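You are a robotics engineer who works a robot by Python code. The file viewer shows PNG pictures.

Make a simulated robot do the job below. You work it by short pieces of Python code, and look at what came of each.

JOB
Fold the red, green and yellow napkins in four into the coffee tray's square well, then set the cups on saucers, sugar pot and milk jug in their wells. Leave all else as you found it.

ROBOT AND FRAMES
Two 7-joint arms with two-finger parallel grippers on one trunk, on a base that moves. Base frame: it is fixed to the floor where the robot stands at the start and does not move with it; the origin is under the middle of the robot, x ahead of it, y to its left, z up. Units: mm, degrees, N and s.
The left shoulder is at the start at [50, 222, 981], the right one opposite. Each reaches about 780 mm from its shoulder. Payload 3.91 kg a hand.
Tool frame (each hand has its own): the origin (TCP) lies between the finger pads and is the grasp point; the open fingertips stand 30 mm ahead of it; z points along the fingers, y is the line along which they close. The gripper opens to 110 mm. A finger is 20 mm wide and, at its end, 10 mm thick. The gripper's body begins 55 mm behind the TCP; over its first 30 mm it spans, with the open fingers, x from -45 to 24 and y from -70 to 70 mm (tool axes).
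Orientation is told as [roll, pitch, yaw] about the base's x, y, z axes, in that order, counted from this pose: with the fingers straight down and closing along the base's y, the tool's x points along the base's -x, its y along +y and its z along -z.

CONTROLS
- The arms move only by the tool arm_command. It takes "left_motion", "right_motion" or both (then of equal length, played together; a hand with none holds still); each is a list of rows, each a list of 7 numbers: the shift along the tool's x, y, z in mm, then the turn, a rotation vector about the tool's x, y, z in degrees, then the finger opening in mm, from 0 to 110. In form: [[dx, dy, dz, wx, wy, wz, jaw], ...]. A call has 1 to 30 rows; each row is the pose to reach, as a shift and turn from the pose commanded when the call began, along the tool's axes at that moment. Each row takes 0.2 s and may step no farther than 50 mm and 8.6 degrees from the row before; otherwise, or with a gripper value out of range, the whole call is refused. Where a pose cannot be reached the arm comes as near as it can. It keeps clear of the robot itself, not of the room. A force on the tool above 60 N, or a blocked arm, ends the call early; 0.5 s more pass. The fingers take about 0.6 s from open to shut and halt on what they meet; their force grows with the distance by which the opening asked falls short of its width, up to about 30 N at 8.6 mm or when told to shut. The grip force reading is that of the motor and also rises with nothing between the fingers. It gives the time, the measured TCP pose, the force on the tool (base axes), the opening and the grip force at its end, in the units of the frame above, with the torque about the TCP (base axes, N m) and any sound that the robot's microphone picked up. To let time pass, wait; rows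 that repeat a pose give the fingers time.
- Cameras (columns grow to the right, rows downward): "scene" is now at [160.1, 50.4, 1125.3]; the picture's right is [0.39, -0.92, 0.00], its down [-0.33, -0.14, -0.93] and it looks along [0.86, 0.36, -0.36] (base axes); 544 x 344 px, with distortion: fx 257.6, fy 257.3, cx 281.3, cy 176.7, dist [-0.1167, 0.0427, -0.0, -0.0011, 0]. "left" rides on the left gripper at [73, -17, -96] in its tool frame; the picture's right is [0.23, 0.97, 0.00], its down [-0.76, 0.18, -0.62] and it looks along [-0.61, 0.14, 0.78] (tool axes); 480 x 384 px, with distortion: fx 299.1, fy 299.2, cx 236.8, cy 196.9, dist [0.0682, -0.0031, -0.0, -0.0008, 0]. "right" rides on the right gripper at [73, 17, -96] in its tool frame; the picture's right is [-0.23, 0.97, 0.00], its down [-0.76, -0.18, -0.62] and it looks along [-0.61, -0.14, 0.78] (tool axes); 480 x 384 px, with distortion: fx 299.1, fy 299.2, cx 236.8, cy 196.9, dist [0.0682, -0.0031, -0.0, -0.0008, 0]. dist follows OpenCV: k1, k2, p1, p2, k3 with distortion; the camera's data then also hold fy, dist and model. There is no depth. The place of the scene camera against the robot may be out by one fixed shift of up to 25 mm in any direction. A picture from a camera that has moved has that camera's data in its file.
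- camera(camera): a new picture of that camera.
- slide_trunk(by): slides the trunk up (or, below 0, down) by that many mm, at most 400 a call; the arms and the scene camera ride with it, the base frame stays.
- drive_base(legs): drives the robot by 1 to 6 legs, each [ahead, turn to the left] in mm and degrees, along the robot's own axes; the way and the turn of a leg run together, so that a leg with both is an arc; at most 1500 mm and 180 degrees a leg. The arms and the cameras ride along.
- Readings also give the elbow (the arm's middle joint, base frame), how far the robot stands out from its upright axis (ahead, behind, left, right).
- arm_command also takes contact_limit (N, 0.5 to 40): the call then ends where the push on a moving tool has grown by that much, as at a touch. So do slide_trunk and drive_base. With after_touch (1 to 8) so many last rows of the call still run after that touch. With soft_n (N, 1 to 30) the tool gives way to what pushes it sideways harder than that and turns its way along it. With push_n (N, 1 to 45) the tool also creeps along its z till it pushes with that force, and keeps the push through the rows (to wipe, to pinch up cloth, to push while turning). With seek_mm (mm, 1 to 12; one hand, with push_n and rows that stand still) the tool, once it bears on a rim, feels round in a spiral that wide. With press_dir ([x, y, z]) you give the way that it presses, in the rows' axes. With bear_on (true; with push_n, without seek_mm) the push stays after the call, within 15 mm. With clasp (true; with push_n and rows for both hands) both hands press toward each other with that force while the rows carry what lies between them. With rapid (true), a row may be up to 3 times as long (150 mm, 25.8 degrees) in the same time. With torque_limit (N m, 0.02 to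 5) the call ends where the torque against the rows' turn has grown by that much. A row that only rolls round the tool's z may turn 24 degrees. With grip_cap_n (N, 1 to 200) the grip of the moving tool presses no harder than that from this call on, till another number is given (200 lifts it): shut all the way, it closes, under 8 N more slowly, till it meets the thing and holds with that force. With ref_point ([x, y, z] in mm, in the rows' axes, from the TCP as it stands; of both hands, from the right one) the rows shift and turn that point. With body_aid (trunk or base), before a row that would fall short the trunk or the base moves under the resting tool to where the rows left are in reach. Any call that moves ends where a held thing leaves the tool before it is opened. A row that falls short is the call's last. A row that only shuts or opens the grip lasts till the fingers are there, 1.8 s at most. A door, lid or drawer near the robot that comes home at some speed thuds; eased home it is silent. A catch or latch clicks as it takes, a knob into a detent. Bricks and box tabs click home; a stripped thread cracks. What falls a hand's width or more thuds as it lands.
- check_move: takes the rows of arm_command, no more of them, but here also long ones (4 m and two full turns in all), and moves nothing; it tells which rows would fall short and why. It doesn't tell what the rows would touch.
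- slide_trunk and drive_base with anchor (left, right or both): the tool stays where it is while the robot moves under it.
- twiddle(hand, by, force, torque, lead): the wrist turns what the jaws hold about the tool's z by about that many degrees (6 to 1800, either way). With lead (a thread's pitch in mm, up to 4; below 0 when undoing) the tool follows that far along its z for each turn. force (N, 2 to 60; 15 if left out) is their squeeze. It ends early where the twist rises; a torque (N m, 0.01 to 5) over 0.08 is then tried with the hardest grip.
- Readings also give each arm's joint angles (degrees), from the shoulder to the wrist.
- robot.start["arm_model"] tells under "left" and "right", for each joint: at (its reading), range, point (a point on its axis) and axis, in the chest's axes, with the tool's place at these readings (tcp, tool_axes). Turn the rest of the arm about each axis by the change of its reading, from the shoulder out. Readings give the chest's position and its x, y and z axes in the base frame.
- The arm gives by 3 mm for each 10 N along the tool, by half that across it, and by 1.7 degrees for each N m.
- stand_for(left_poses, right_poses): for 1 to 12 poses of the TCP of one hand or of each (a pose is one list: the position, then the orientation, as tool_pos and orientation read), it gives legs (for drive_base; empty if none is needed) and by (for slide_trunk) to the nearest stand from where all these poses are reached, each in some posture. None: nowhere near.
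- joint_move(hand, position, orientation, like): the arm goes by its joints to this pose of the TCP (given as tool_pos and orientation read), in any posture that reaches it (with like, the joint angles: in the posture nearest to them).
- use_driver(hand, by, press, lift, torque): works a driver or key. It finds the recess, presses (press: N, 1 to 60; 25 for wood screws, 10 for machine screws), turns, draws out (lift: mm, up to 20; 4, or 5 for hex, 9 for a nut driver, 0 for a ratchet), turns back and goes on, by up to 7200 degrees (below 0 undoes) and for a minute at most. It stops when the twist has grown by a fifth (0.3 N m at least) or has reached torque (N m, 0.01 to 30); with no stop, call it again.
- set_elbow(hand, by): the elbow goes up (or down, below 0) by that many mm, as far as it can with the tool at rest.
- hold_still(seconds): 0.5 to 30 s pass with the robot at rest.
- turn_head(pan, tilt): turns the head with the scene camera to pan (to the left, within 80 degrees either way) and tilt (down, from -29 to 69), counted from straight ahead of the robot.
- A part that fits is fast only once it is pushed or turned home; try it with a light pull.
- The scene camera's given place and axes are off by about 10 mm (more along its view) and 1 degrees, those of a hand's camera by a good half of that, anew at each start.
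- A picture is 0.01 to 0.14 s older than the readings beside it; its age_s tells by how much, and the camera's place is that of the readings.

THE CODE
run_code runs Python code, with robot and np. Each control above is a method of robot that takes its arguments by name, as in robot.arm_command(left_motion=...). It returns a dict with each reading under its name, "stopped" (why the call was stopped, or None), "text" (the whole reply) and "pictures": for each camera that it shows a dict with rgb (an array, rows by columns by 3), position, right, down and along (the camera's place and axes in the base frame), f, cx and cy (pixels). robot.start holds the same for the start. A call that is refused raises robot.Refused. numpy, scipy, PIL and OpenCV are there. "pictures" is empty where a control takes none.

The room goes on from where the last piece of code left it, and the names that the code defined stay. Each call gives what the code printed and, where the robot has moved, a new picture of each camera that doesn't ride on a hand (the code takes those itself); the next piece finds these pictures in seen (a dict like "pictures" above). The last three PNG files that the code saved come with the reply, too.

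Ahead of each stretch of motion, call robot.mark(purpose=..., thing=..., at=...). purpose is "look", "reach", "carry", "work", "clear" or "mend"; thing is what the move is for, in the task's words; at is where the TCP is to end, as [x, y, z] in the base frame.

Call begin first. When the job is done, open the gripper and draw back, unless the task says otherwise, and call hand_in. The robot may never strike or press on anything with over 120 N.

Request:
begin()

```text
The code runs in /workdir/runs/start0.
clock: 0.0
left_tool_pos: [302.1, 414.4, 993.3]
left_orientation: [0.0, 0.0, 0.2]
left_contact_force: [0.0, 0.0, 0.0]
left_ft_torque: [0.0, 0.0, 0.0]
left_grip_width: 110.0
left_grasp_force: 0.2
left_joint angles: [15.1, 112.5, 8.9, 108.1, 119.4, -105.2, 21.0]
left_elbow: [39.0, 496.0, 1099.0]
right_tool_pos: [403.7, 7.3, 981.9]
right_orientation: [0.0, 0.0, -0.1]
right_contact_force: [0.0, 0.0, 0.0]
right_ft_torque: [0.0, 0.0, 0.0]
right_grip_width: 110.0
right_grasp_force: 0.0
right_joint angles: [108.6, 10.2, -77.0, 83.6, -72.8, 107.6, -101.7]
right_elbow: [329.0, -256.0, 1079.0]
trunk travel left (down, up): [-223.0, 260.0]
robot x, y, heading: [-4.2, -1.7, -0.0]
stands out: [450.0, 290.0, 560.0, 320.0]
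chest position: [0.0, -0.0, 980.5]
chest axes: [[1.0, 0.0, 0.0], [0.0, 1.0, 0.0], [0.0, 0.0, 1.0]]
head pan, tilt: [22.8, 21.2]
at 0 s; pictures: scene
```

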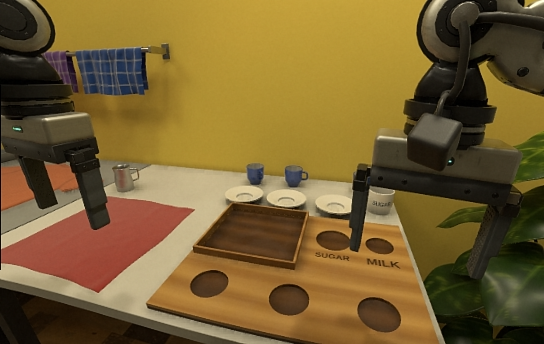

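```python
import json, cv2
from PIL import Image
print({k:(v if k not in('pictures','text') else None) for k,v in robot.start.items()})
def save(p,name,scale=2):
    im=Image.fromarray(p['rgb']); im=im.resize((int(im.width*scale),int(im.height*scale)),Image.LANCZOS); im.save(name)
P={}
for c in ['scene','left','right']:
    r=robot.camera(camera=c); p=r['pictures'][c]; P[c]=p
    print(c,{k:v for k,v in p.items() if k!='rgb'})
    save(p,c+'.png')
```

```text
{'stopped': None, 'text': None, 'clock': 0.0, 'left_tool_pos': [302.1, 414.4, 993.3], 'left_orientation': [0.0, 0.0, 0.2], 'left_contact_force': [0.0, 0.0, 0.0], 'left_ft_torque': [0.0, 0.0, 0.0], 'left_grip_width': 110.0, 'left_grasp_force': 0.2, 'left_joint angles': [15.1, 112.5, 8.9, 108.1, 119.4, -105.2, 21.0], 'left_elbow': [39.0, 496.0, 1099.0], 'right_tool_pos': [403.7, 7.3, 981.9], 'right_orientation': [0.0, 0.0, -0.1], 'right_contact_force': [0.0, 0.0, 0.0], 'right_ft_torque': [0.0, 0.0, 0.0], 'right_grip_width': 110.0, 'right_grasp_force': 0.0, 'right_joint angles': [108.6, 10.2, -77.0, 83.6, -72.8, 107.6, -101.7], 'right_elbow': [329.0, -256.0, 1079.0], 'trunk travel left (down, up)': [-223.0, 260.0], 'robot x, y, heading': [-4.2, -1.7, -0.0], 'stands out': [450.0, 290.0, 560.0, 320.0], 'chest position': [0.0, -0.0, 980.5], 'chest axes': [[1.0, 0.0, 0.0], [0.0, 1.0, 0.0], [0.0, 0.0, 1.0]], 'head pan, tilt': [22.8, 21.2], 'pictures': None, 'arm_model': {'left': {'at': [15.14, 112.53, 8.88, 108.09, 119.42, -105.18, 20.98], 'range': [[-66.0, 170.0], [-23.0, 147.0], [-147.0, 147.0], [2.0, 144.0], [-164.0, 164.0], [-115.0, 115.0], [-172.0, 172.0]], 'point': [[50.0, 157.8, 0.0], [50.0, 222.2, 0.0], [41.1, 304.7, 33.0], [38.5, 495.9, 118.0], [125.5, 481.5, 151.6], [302.2, 414.3, 202.7], [302.1, 414.3, 147.7]],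 'axis': [[0.0, -1.0, 0.0], [0.9653, 0.0, 0.2612], [0.1001, -0.9237, -0.3699], [0.3874, 0.3786, -0.8406], [-0.9022, 0.3431, -0.2612], [-0.3554, -0.9347, -0.0004], [0.0005, -0.0006, 1.0]], 'slides': [False, False, False, False, False, False, False], 'tcp': [302.1, 414.4, 12.7], 'tool_axes': [[-1.0, -0.0029, 0.0005], [-0.0029, 1.0, 0.0006], [-0.0005, 0.0006, -1.0]]}, 'right': {'at': [108.6, 10.19, -76.95, 83.64, -72.79, 107.6, -101.69], 'range': [[-66.0, 170.0], [-23.0, 147.0], [-147.0, 147.0], [2.0, 144.0], [-164.0, 164.0], [-115.0, 115.0], [-172.0, 172.0]], 'point': [[50.0, -157.8, 0.0], [50.0, -222.2, 0.0], [133.3, -238.0, 28.0], [329.4, -255.7, 98.8], [365.7, -175.4, 132.3], [403.7, 7.4, 191.5], [403.7, 7.4, 136.5]], 'axis': [[0.0, -1.0, 0.0], [0.319, 0.0, -0.9478], [0.9328, -0.177, 0.314], [-0.3486, -0.2222, 0.9105], [0.1942, 0.9333, 0.3021], [-0.979, 0.2038, -0.0002], [0.0001, -0.0003, -1.0]], 'slides': [False, False, False, False, False, False, False], 'tcp': [403.7, 7.3, 1.5], 'tool_axes': [[-1.0, 0.0011, -0.0001], [0.0011, 1.0, -0.0003], [0.0001, -0.0003, -1.0]]}}}
scene {'position': array([ 160.1,   50.4, 1125.3]), 'right': array([ 0.3873, -0.922 ,  0.    ]), 'down': array([-0.3339, -0.1403, -0.9321]), 'along': array([ 0.8594,  0.361 , -0.3622]), 'f': 257.6, 'cx': 281.3, 'cy': 176.7, 'fy': 257.3, 'dist': array([-0.1167,  0.0427, -0.    , -0.0011,  0.    ]), 'model': 'radial', 'age_s': 0.037}
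left {'position': array([ 229. ,  397.7, 1088.8]), 'right': array([-0.2304,  0.9731,  0.0013]), 'down': array([0.7621, 0.1796, 0.622 ]), 'along': array([ 0.6051,  0.1443, -0.783 ]), 'f': 299.1, 'cx': 236.8, 'cy': 196.9, 'fy': 299.2, 'dist': array([ 0.0682, -0.0031, -0.    , -0.0008,  0.    ]), 'model': 'radial', 'age_s': 0.017}
right {'position': array([ 331.2,   24.8, 1077.7]), 'right': array([ 2.281e-01,  9.736e-01, -4.000e-04]), 'down': array([ 0.7621, -0.1783,  0.6223]), 'along': array([ 0.6058, -0.1423, -0.7827]), 'f': 299.1, 'cx': 236.8, 'cy': 196.9, 'fy': 299.2, 'dist': array([ 0.0682, -0.0031, -0.    , -0.0008,  0.    ]), 'model': 'radial', 'age_s': 0.04}
at 0 s; pictures: scene.png, left.png, right.png
```

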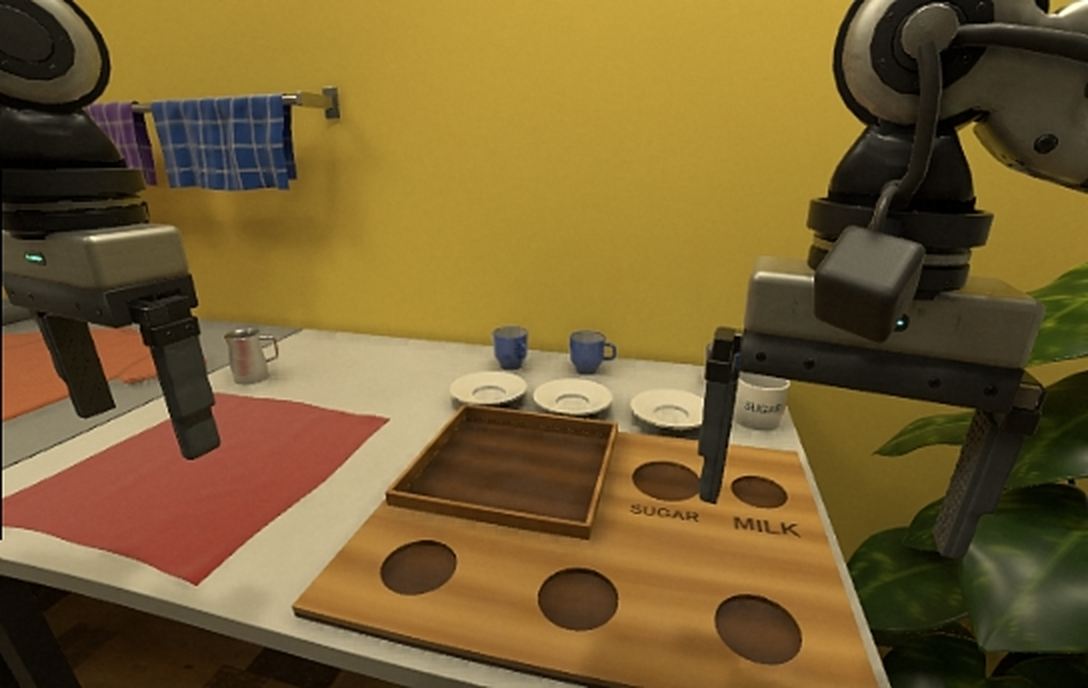

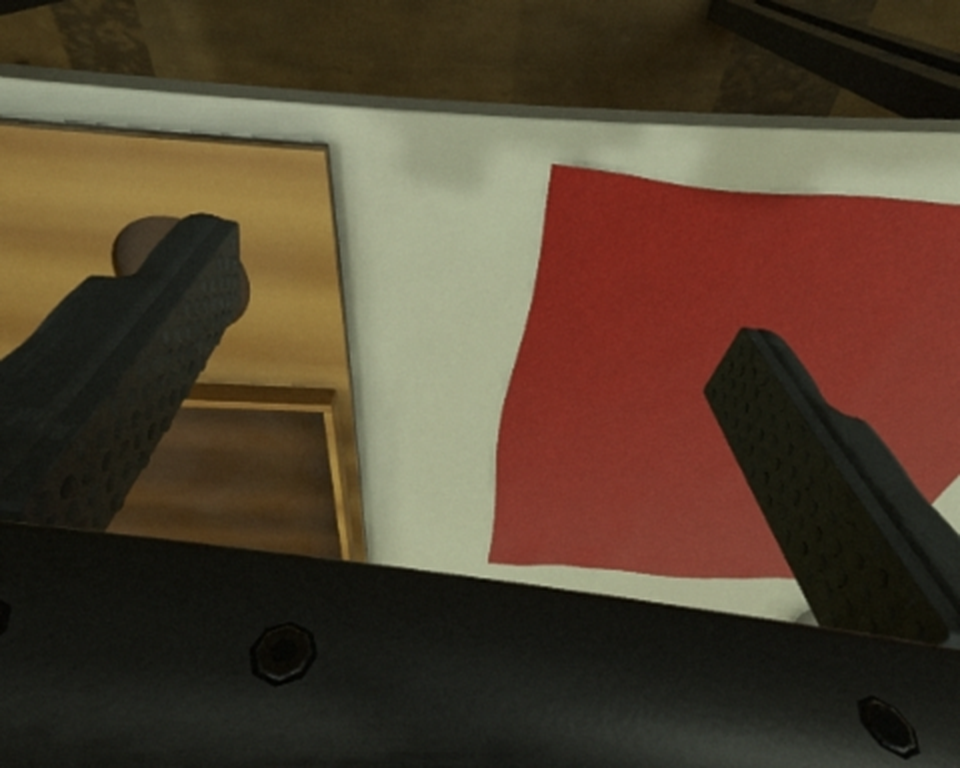

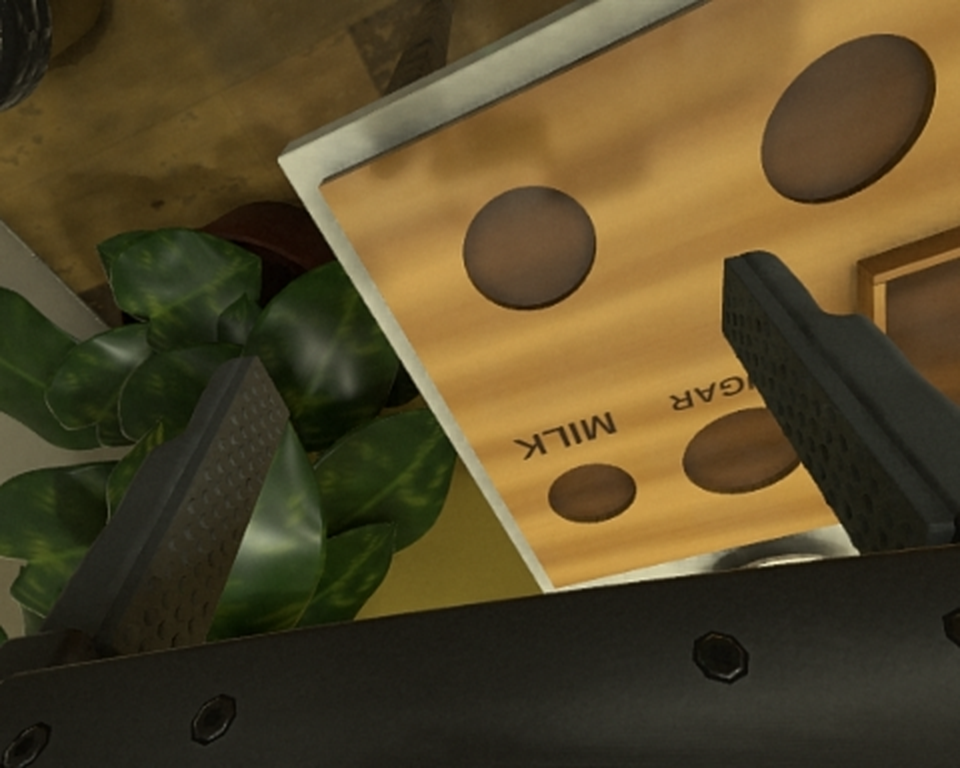

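```python
robot.mark(purpose="look", thing="napkins", at=[302,414,993])
r=robot.turn_head(pan=62, tilt=25)
print(r['text'])
p=robot.camera(camera='scene')['pictures']['scene']; P['scene2']=p; save(p,'s.png',2.5)
```

```text
clock: 1.5
left_tool_pos: [302.1, 414.4, 993.2]
left_orientation: [0.0, 0.0, 0.2]
left_contact_force: [0.0, -0.2, 0.2]
left_ft_torque: [0.08, 0.07, 0.03]
left_grip_width: 110.0
left_grasp_force: 0.1
left_joint angles: [15.1, 112.5, 8.9, 108.1, 119.4, -105.2, 21.0]
left_elbow: [39.0, 496.0, 1099.0]
right_tool_pos: [403.7, 7.3, 981.9]
right_orientation: [0.0, 0.0, -0.1]
right_contact_force: [-0.1, 0.0, 0.1]
right_ft_torque: [0.02, -0.02, -0.02]
right_grip_width: 110.0
right_grasp_force: 0.1
right_joint angles: [108.6, 10.2, -77.0, 83.6, -72.8, 107.6, -101.7]
right_elbow: [329.0, -256.0, 1079.0]
trunk travel left (down, up): [-223.0, 260.0]
robot x, y, heading: [-4.2, -1.7, -0.0]
stands out: [450.0, 290.0, 560.0, 320.0]
chest position: [0.0, -0.0, 980.5]
chest axes: [[1.0, 0.0, 0.0], [0.0, 1.0, 0.0], [0.0, 0.0, 1.0]]
head pan, tilt: [62.0, 25.1]
at 1 s; pictures: scene, s.png
```

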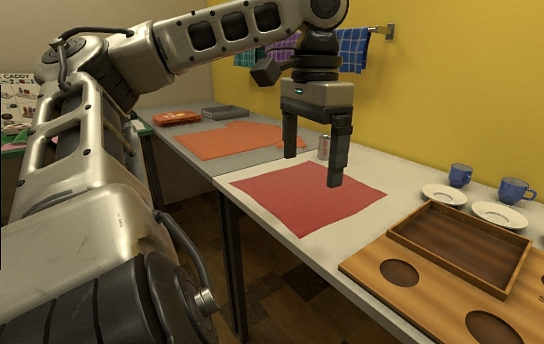

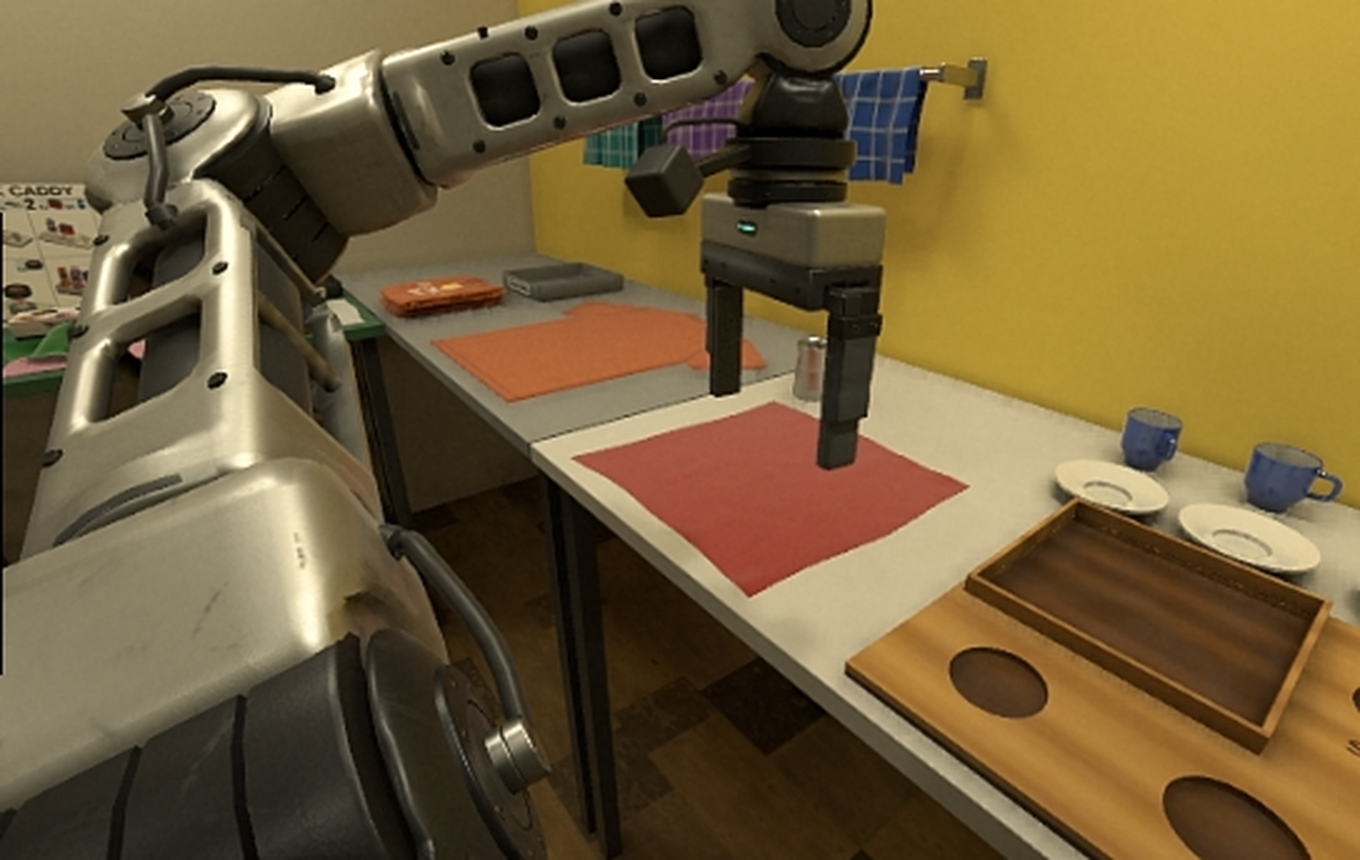

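```python
r=robot.turn_head(pan=80, tilt=10)
p=robot.camera(camera='scene')['pictures']['scene']; P['scene3']=p; save(p,'s1.png',2.5)
r=robot.turn_head(pan=-65, tilt=20)
p=robot.camera(camera='scene')['pictures']['scene']; P['scene4']=p; save(p,'s2.png',2.5)
```

```text
at 5 s; pictures: scene, s1.png, s2.png
```

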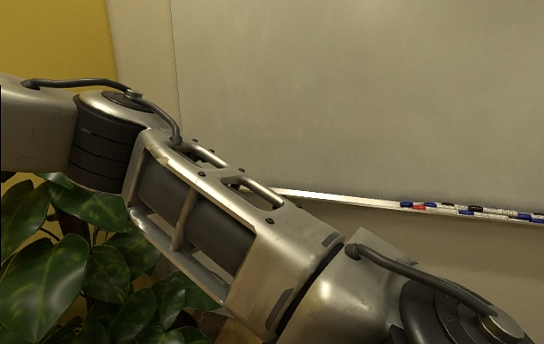

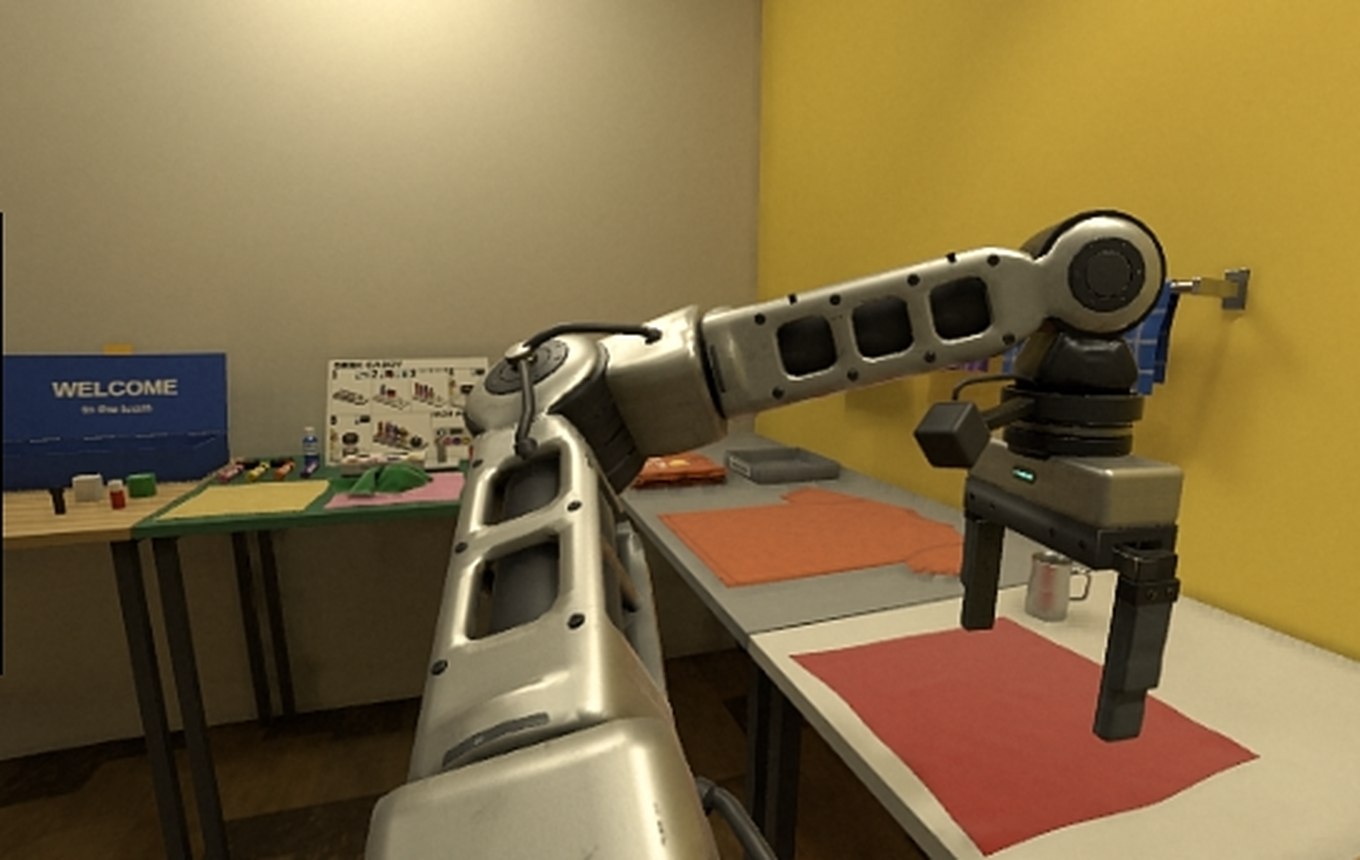

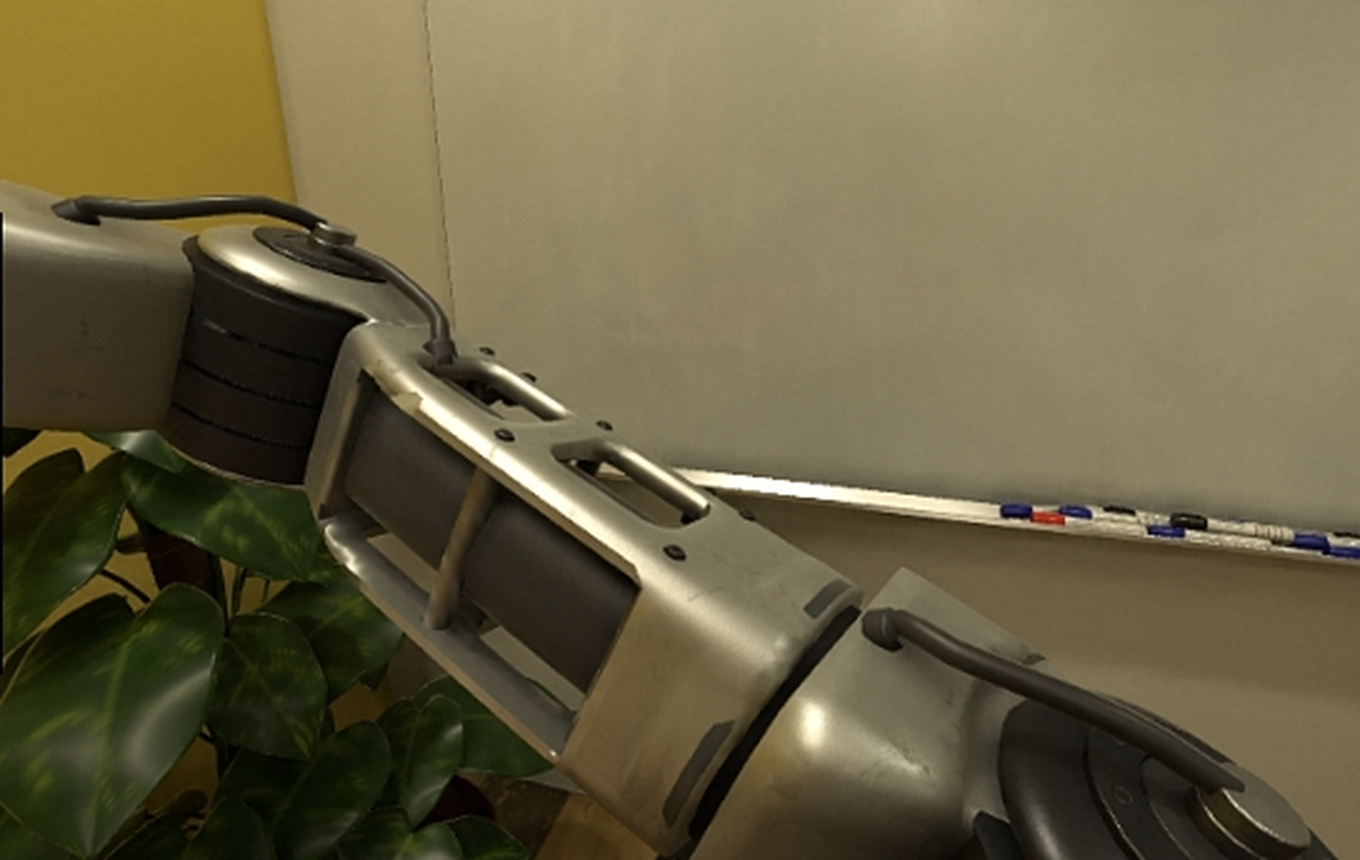

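```python
from scipy.spatial.transform import Rotation as Rot
def ray(p,uv):
    K=np.array([[p['f'],0,p['cx']],[0,p.get('fy',p['f']),p['cy']],[0,0,1]])
    n=cv2.undistortPointsIter(np.array(uv,float).reshape(-1,1,2),K,np.array(p['dist'],float),None,None,(cv2.TERM_CRITERIA_COUNT|cv2.TERM_CRITERIA_EPS,100,1e-9)).reshape(-1,2)
    d=n[:,:1]*p['right']+n[:,1:]*p['down']+p['along']
    return d/np.linalg.norm(d,axis=1,keepdims=True)
def onz(p,uv,z):
    d=ray(p,uv); t=(z-p['position'][2])/d[:,2]
    return (p['position']+d*t[:,None]).squeeze()
def proj(p,X):
    X=np.array(X,float).reshape(-1,3)-p['position']
    c=np.stack([X@p['right'],X@p['down'],X@p['along']],1)
    K=np.array([[p['f'],0,p['cx']],[0,p.get('fy',p['f']),p['cy']],[0,0,1]])
    uv,_=cv2.projectPoints(c,np.zeros(3),np.zeros(3),K,np.array(p['dist'],float))
    return uv.reshape(-1,2)
def tri(obs):
    A=np.zeros((3,3));b=np.zeros(3);L=[]
    for p,uv in obs:
        d=ray(p,uv)[0];M=np.eye(3)-np.outer(d,d);A+=M;b+=M@p['position'];L.append((M,p['position']))
    X=np.linalg.solve(A,b)
    return X,[round(float(np.linalg.norm(M@(X-o))),1) for M,o in L]
np.set_printoptions(precision=1,suppress=True,linewidth=160)
def sc(u,v,s): return ((u+.5)/s-.5,(v+.5)/s-.5)
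print(tri([(P['scene'],sc(197,584,2)),(P['left'],sc(553,164,2)),(P['scene2'],sc(750,597,2.5))]))
print(tri([(P['scene'],sc(389,420,2)),(P['left'],sc(489,562,2)),(P['scene2'],sc(969,487,2.5))]))
print(tri([(P['scene'],sc(294,607,2)),(P['left'],sc(328,146,2)),(P['scene2'],sc(846,665,2.5))]))
print(tri([(P['scene'],sc(759,492,2)),(P['right'],sc(592,492,2))]))
print(tri([(P['scene'],sc(758,629,2)),(P['right'],sc(530,247,2))]))
print(tri([(P['scene'],sc(578,599,2)),(P['right'],sc(848,118,2))]))
def crop(p,box,name,s=6):
    im=Image.fromarray(p['rgb']).crop(box); im.resize((im.width*s,im.height*s),Image.LANCZOS).save(name)
crop(P['scene3'],(30,130,220,230),'c1.png',7)
crop(P['scene'],(200,150,420,280),'c2.png',6)
```

```text
(array([319.4, 454.1, 794.9]), [6.1, 8.4, 3.2])
(array([632.8, 506. , 787. ]), [3.3, 1.2, 2.5])
(array([332.6, 350.8, 803.9]), [6.5, 7.5, 1.5])
(array([652.1,  31.7, 794.6]), [1.5, 1.5])
(array([459.1,  21.3, 805.3]), [1.2, 1.2])
(array([430.5, 153. , 814.5]), [2.0, 2.0])
at 5 s; pictures: c1.png, c2.png
```

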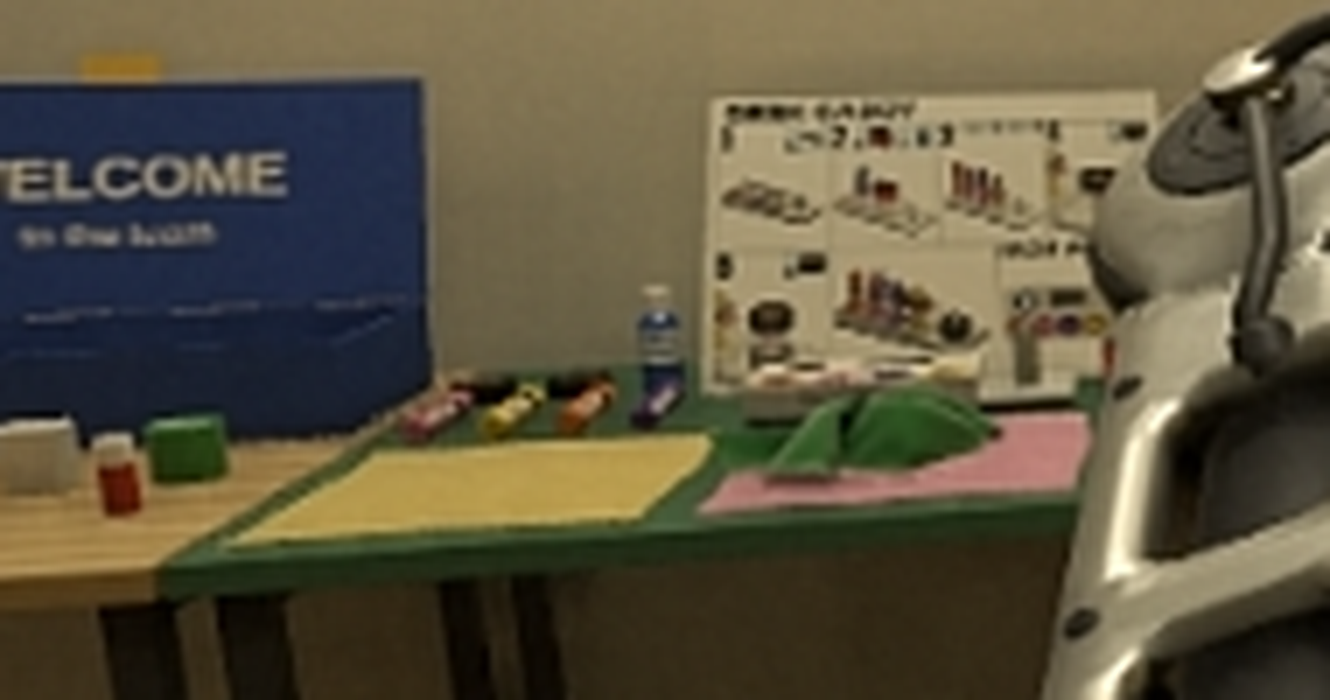

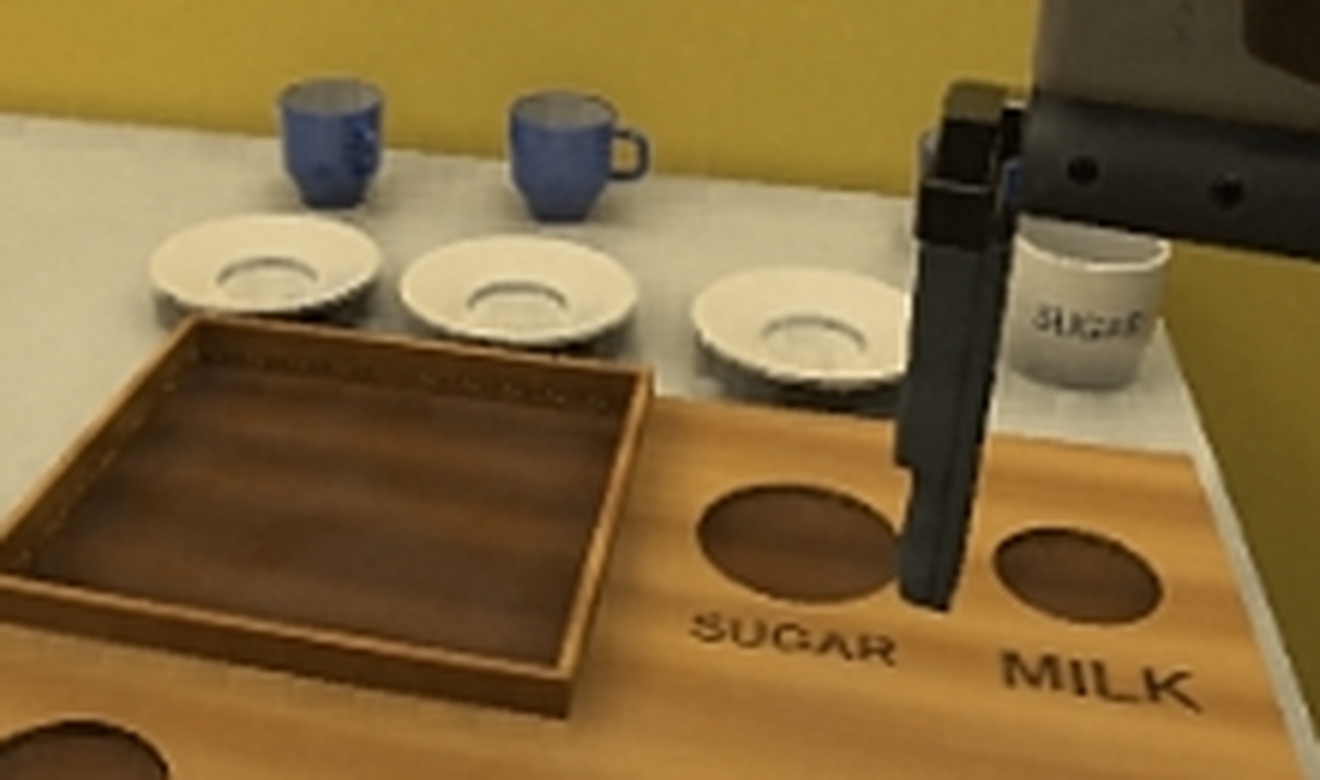

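```python
from PIL import ImageDraw
def ortho(p,z,xr,yr,name=None,s=1.5,grid=50,pts=None):
    # image up = +x, image left = +y
    xs=np.arange(xr[1],xr[0],-1/s); ys=np.arange(yr[1],yr[0],-1/s)
    X,Y=np.meshgrid(xs,ys,indexing='ij')
    W=np.stack([X,Y,np.full_like(X,z)],-1).reshape(-1,3)-p['position']
    c=np.stack([W@p['right'],W@p['down'],W@p['along']],1)
    x=c[:,0]/c[:,2];y=c[:,1]/c[:,2];r2=x*x+y*y
    k1,k2,p1,p2,k3=p['dist']
    f=1+k1*r2+k2*r2*r2
    u=p['f']*(x*f+2*p1*x*y+p2*(r2+2*x*x))+p['cx'];v=p['fy']*(y*f+p1*(r2+2*y*y)+2*p2*x*y)+p['cy']
    bad=(c[:,2]<=0)|(r2>3);u[bad]=-10;v[bad]=-10
    im=cv2.remap(p['rgb'],u.reshape(X.shape).astype('f4'),v.reshape(X.shape).astype('f4'),cv2.INTER_CUBIC)
    if name is None: return im
    I=Image.fromarray(im);d=ImageDraw.Draw(I,'RGBA')
    if grid:
        for gx in np.arange(np.ceil(xr[0]/grid)*grid,xr[1],grid):
            yy=(xr[1]-gx)*s; d.line([(0,yy),(I.width,yy)],fill=(0,255,255,70)); d.text((2,yy),str(int(gx)),fill=(0,255,255,255))
        for gy in np.arange(np.ceil(yr[0]/grid)*grid,yr[1],grid):
            xx=(yr[1]-gy)*s; d.line([(xx,0),(xx,I.height)],fill=(0,255,255,70)); d.text((xx+2,2),str(int(gy)),fill=(0,255,255,255))
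    if pts is not None:
        for q in pts:
            xx=(yr[1]-q[1])*s;yy=(xr[1]-q[0])*s; d.ellipse([xx-3,yy-3,xx+3,yy+3],outline=(255,0,255,255))
    I.save(name)
ortho(P['scene'],790,(200,1100),(-150,950),'o1.png',1.1)
ortho(P['scene3'],790,(-900,1100),(300,2700),'o2.png',0.5,100)
ortho(P['left'],790,(200,800),(100,950),'o3.png',1.3)
```

```text
at 5 s; pictures: o1.png, o2.png, o3.png
```

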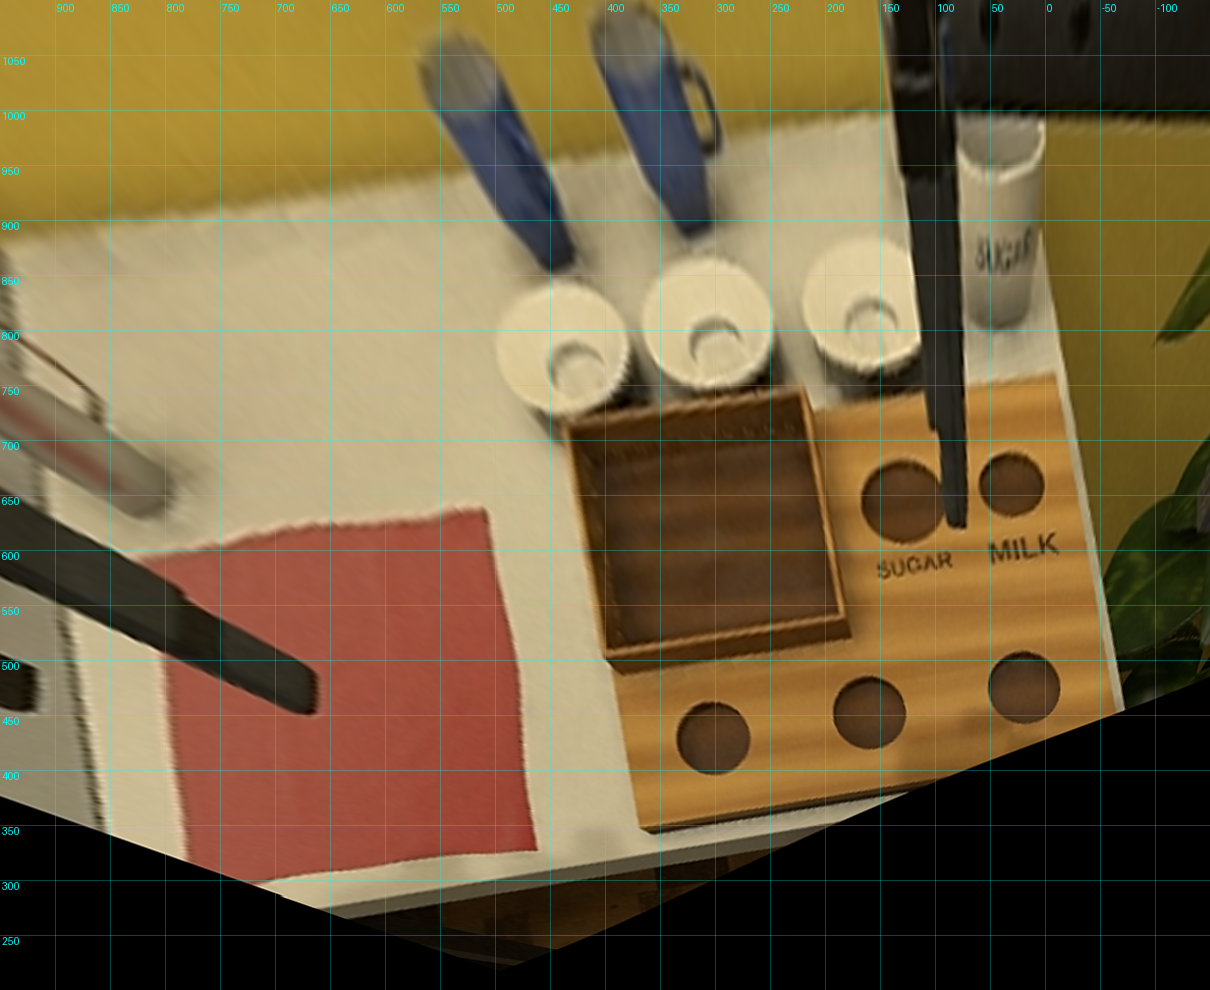

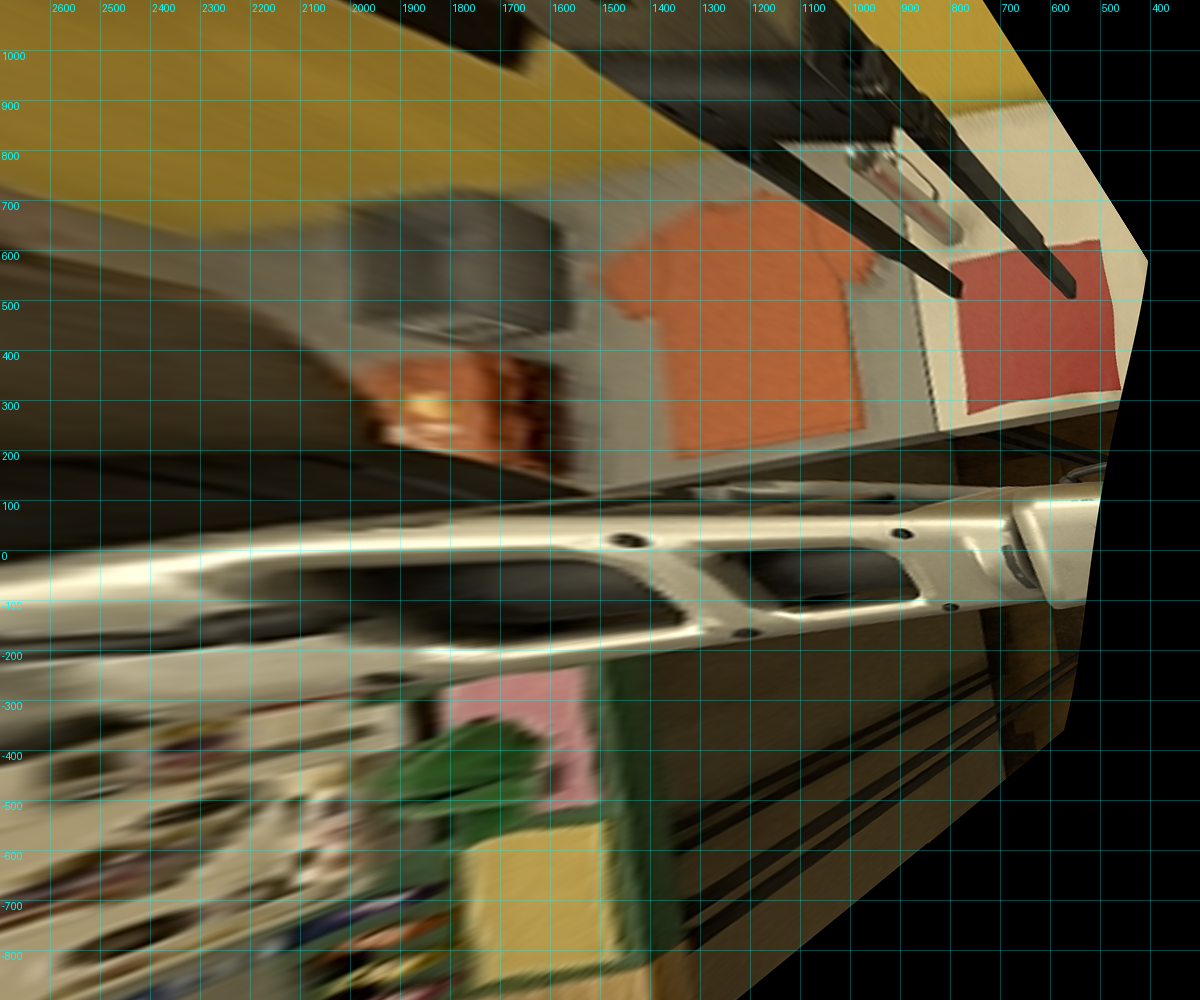

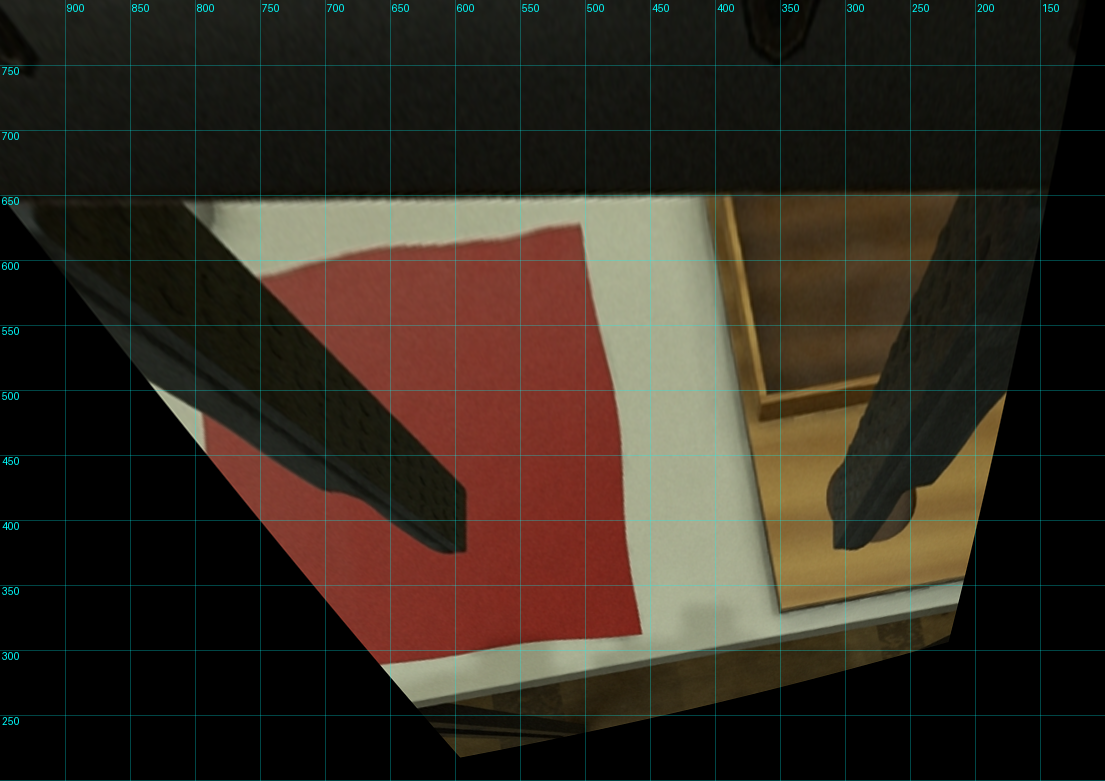

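```python
import time
robot.mark(purpose="look", thing="floor and table legs", at=[302,414,993])
r=robot.turn_head(pan=10, tilt=65)
p=robot.camera(camera='scene')['pictures']['scene']; P['scene5']=p; save(p,'s1.png',2.5)
print(p['position'])
ortho(p,0,(-400,900),(-800,1000),'o1.png',0.6,100)
print(onz(P['right'],sc(25,60,2),100))
```

```text
[ 116.5   13.4 1041.8]
[ 365.5 -626.6  100. ]
at 7 s; pictures: scene, s1.png, o1.png
```

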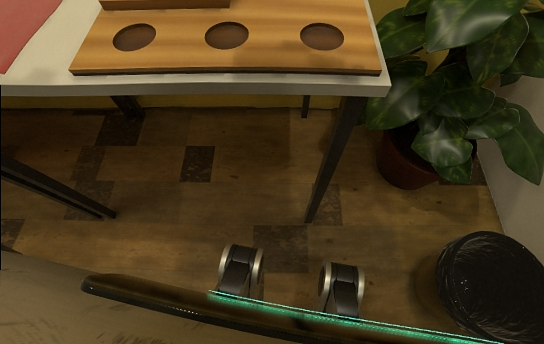

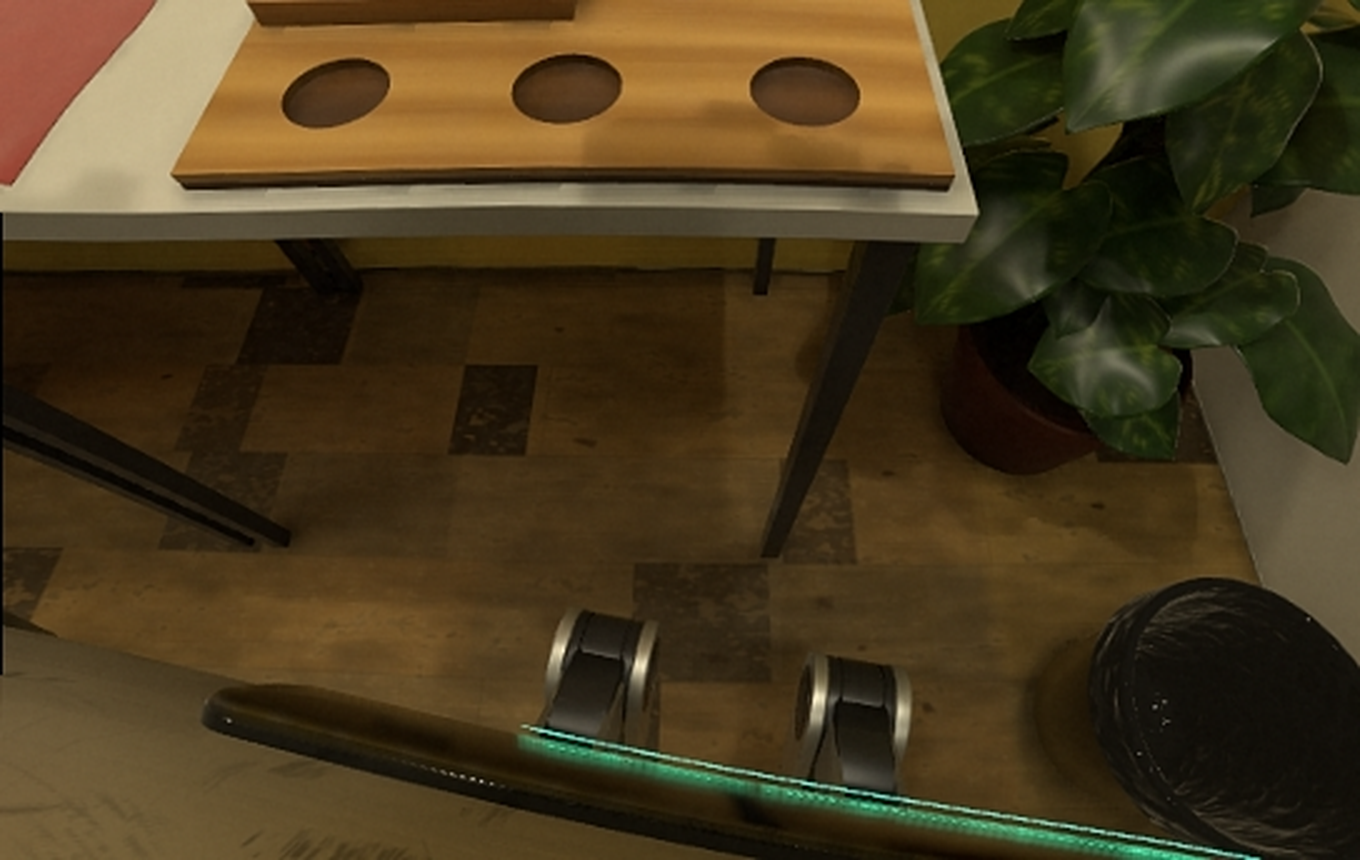

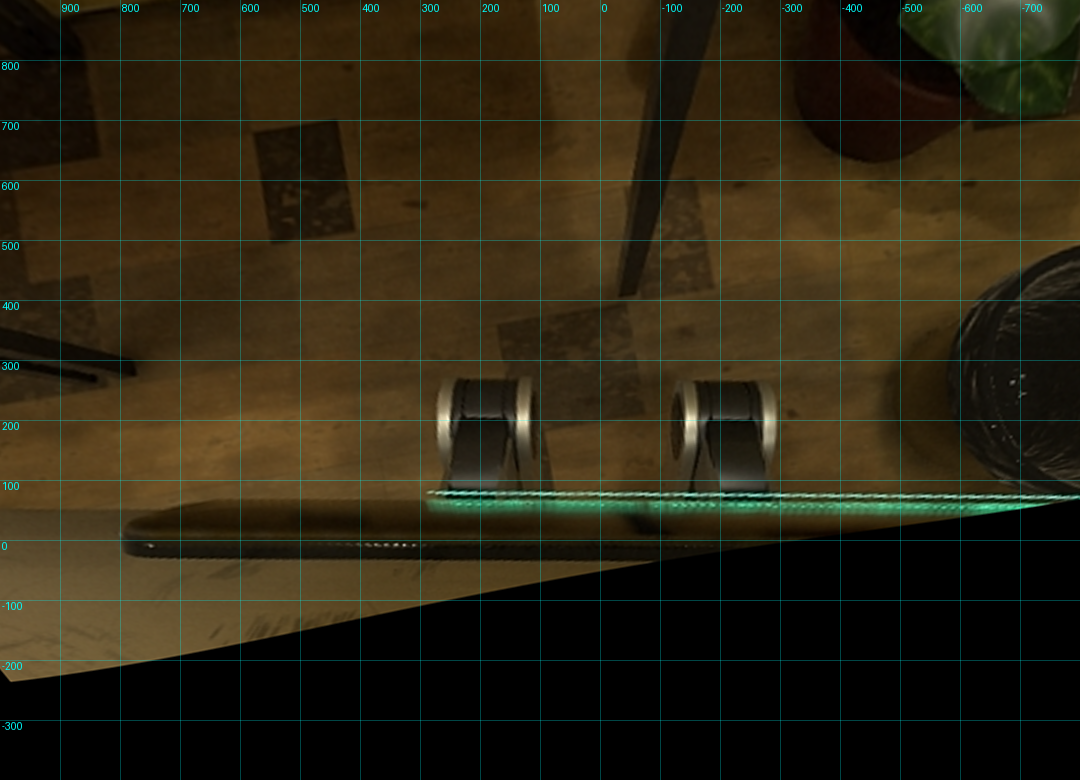

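```python
from scipy.optimize import least_squares
R0=np.diag([-1.,1,-1])
def o2R(o): return Rot.from_euler('xyz',o,degrees=True).as_matrix()@R0
def R2o(R): return Rot.from_matrix(R@R0.T).as_euler('xyz',degrees=True)
def Rz(a): return Rot.from_euler('z',a,degrees=True).as_matrix()
def Rax(ax,a): return Rot.from_rotvec(np.array(ax,float)/np.linalg.norm(ax)*np.radians(a)).as_matrix()
S=r
def simlegs(p0,legs,n=30):
    x,y,h=p0;out=[]
    for a,t in legs:
        for i in range(n):
            hm=np.radians(h+t/n/2);x+=a/n*np.cos(hm);y+=a/n*np.sin(hm);h+=t/n;out.append((x,y,h))
    return np.array(out)
def clear(path,obs):
    m=[]
    for o in obs:
        d=np.array(o[:2])-path[:,:2];h=np.radians(path[:,2])
        a=d[:,0]*np.cos(h)+d[:,1]*np.sin(h);b=-d[:,0]*np.sin(h)+d[:,1]*np.cos(h)
        da=np.maximum(np.maximum(a-265,-290-a),0);db=np.maximum(abs(b)-275,0)
        m.append(np.hypot(da,db).min()-o[2])
    return np.array(m)
obs=[(420,-45,20),(290,780,20),(280,840,20),(230,-650,160)]
for a1,a3 in [(-100,150),(-150,200),(-150,250),(-80,100)]:
    def f(v):
        e=simlegs((-4,-2,0),[(a1,v[0]),(v[1],0),(a3,10-v[0])])[-1]; return [e[0]-8.5,e[1]-499]
    v=least_squares(f,[80,400]).x; legs=[(a1,v[0]),(v[1],0),(a3,10-v[0])]
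    print(np.array(legs).ravel(),clear(simlegs((-4,-2,0),legs),obs))
# arm model
AM=robot.start['arm_model']
def fk(h,q,allp=False):
    m=AM[h];R=np.eye(3);t=np.zeros(3);pts=[]
    for i in range(7):
        ax=np.array(m['axis'][i]);pt=np.array(m['point'][i]);pts.append(R@pt+t)
        Ri=Rax(ax,q[i]-m['at'][i]); t=R@(pt-Ri@pt)+t; R=R@Ri
    p=R@np.array(m['tcp'])+t; Rt=R@np.array(m['tool_axes']).T
    return (p,Rt,np.array(pts)) if allp else (p,Rt)
print(fk('left',AM['left']['at']))
ortho(P['scene5'],790,(250,650),(-150,550),'o1.png',1.6,50)
```

```text
[-100.    91.5  458.8    0.   150.   -81.5] [ 65.3  41.   43.1 111. ]
[-150.    91.2  455.4    0.   200.   -81.2] [86.7 41.  43.1 99.6]
[-150.    94.9  420.3    0.   250.   -84.9] [ 83.8  41.   43.1 101.1]
[-80.   89.5 481.4   0.  100.  -79.5] [ 57.3  41.   43.1 114.8]
(array([302.1, 414.4,  12.7]), array([[-1., -0., -0.],
       [-0.,  1.,  0.],
       [ 0.,  0., -1.]]))
at 7 s; pictures: o1.png
```

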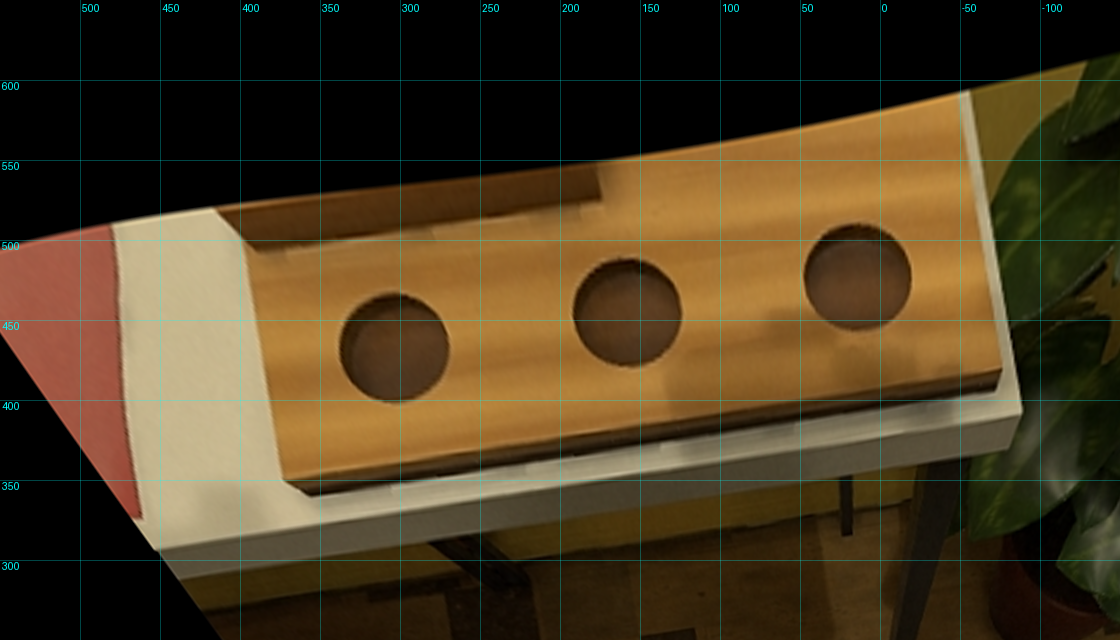

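```python
def f(v):
    e=simlegs((-4,-2,0),[(-120,v[0]),(v[1],0),(170,9.7-v[0])])[-1]; return [e[0]-5,e[1]-499]
v=least_squares(f,[80,400]).x; legs=[[-120,float(v[0])],[float(v[1]),0],[170,float(9.7-v[0])]]
print(legs)
robot.mark(purpose="reach", thing="red napkin", at=[240,960,993])
def show(r,hands=('left','right')):
    global S
    S=r
    print('t',r['clock'],'stopped',r['stopped'],'base',r['robot x, y, heading'],'chest z',r['chest position'][2], {k:r[k] for k in r if 'sound' in k})
    for h in hands: print(h,r[h+'_tool_pos'],r[h+'_orientation'],'F',r[h+'_contact_force'],'w',r[h+'_grip_width'],'g',r[h+'_grasp_force'],'q',r[h+'_joint angles'])
r=robot.drive_base(legs=legs); print(r['text'])
r=robot.turn_head(pan=0,tilt=45); show(r)
def pic(c,name=None,s=2):
    p=robot.camera(camera=c)['pictures'][c]; p['state']={k:v for k,v in S.items() if k not in('pictures','text')}; ALL.append((c,p))
    if name: save(p,name,s)
    return p
ALL=[]
a=pic('scene','s.png',2.5);b=pic('left','l.png');c=pic('right','r.png')
```

```text
[[-120, 91.84194442871157], [457.8079357412825, 0], [170, -82.14194442871157]]
clock: 17.5
left_tool_pos: [255.0, 943.5, 993.1]
left_orientation: [0.0, 0.0, 9.4]
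left_contact_force: [0.6, -0.6, 0.1]
left_ft_torque: [-0.07, 0.13, 0.07]
left_grip_width: 110.0
left_grasp_force: 0.0
left_joint angles: [15.1, 112.5, 8.9, 108.1, 119.4, -105.1, 21.0]
left_elbow: [-18.0, 982.0, 1099.0]
right_tool_pos: [420.1, 558.1, 981.7]
right_orientation: [0.0, 0.0, 9.1]
right_contact_force: [0.0, -0.6, -2.2]
right_ft_torque: [0.12, 0.08, -0.12]
right_grip_width: 110.0
right_grasp_force: 0.1
right_joint angles: [108.5, 10.2, -76.9, 83.6, -72.8, 107.6, -101.7]
right_elbow: [389.0, 286.0, 1079.0]
trunk travel left (down, up): [-223.0, 260.0]
robot x, y, heading: [18.8, 486.3, 9.1]
stands out: [450.0, 290.0, 560.0, 320.0]
chest position: [22.8, 486.2, 980.5]
chest axes: [[0.9872, 0.1597, 0.0], [-0.1597, 0.9872, -0.0001], [-0.0001, 0.0001, 1.0]]
head pan, tilt: [10.0, 65.0]
t 18.7 stopped None base [19.0, 486.4, 9.1] chest z 980.5 {}
left [255.3, 943.4, 993.0] [0.0, 0.0, 9.3] F [0.3, -0.8, -0.2] w 110.0 g 0.1 q [15.1, 112.5, 8.9, 108.1, 119.4, -105.1, 21.0]
right [420.3, 558.0, 981.7] [0.0, 0.0, 9.1] F [0.2, -0.7, -2.3] w 110.0 g 0.1 q [108.6, 10.2, -76.9, 83.7, -72.8, 107.6, -101.7]
at 19 s; pictures: scene, s.png, l.png, r.png
```

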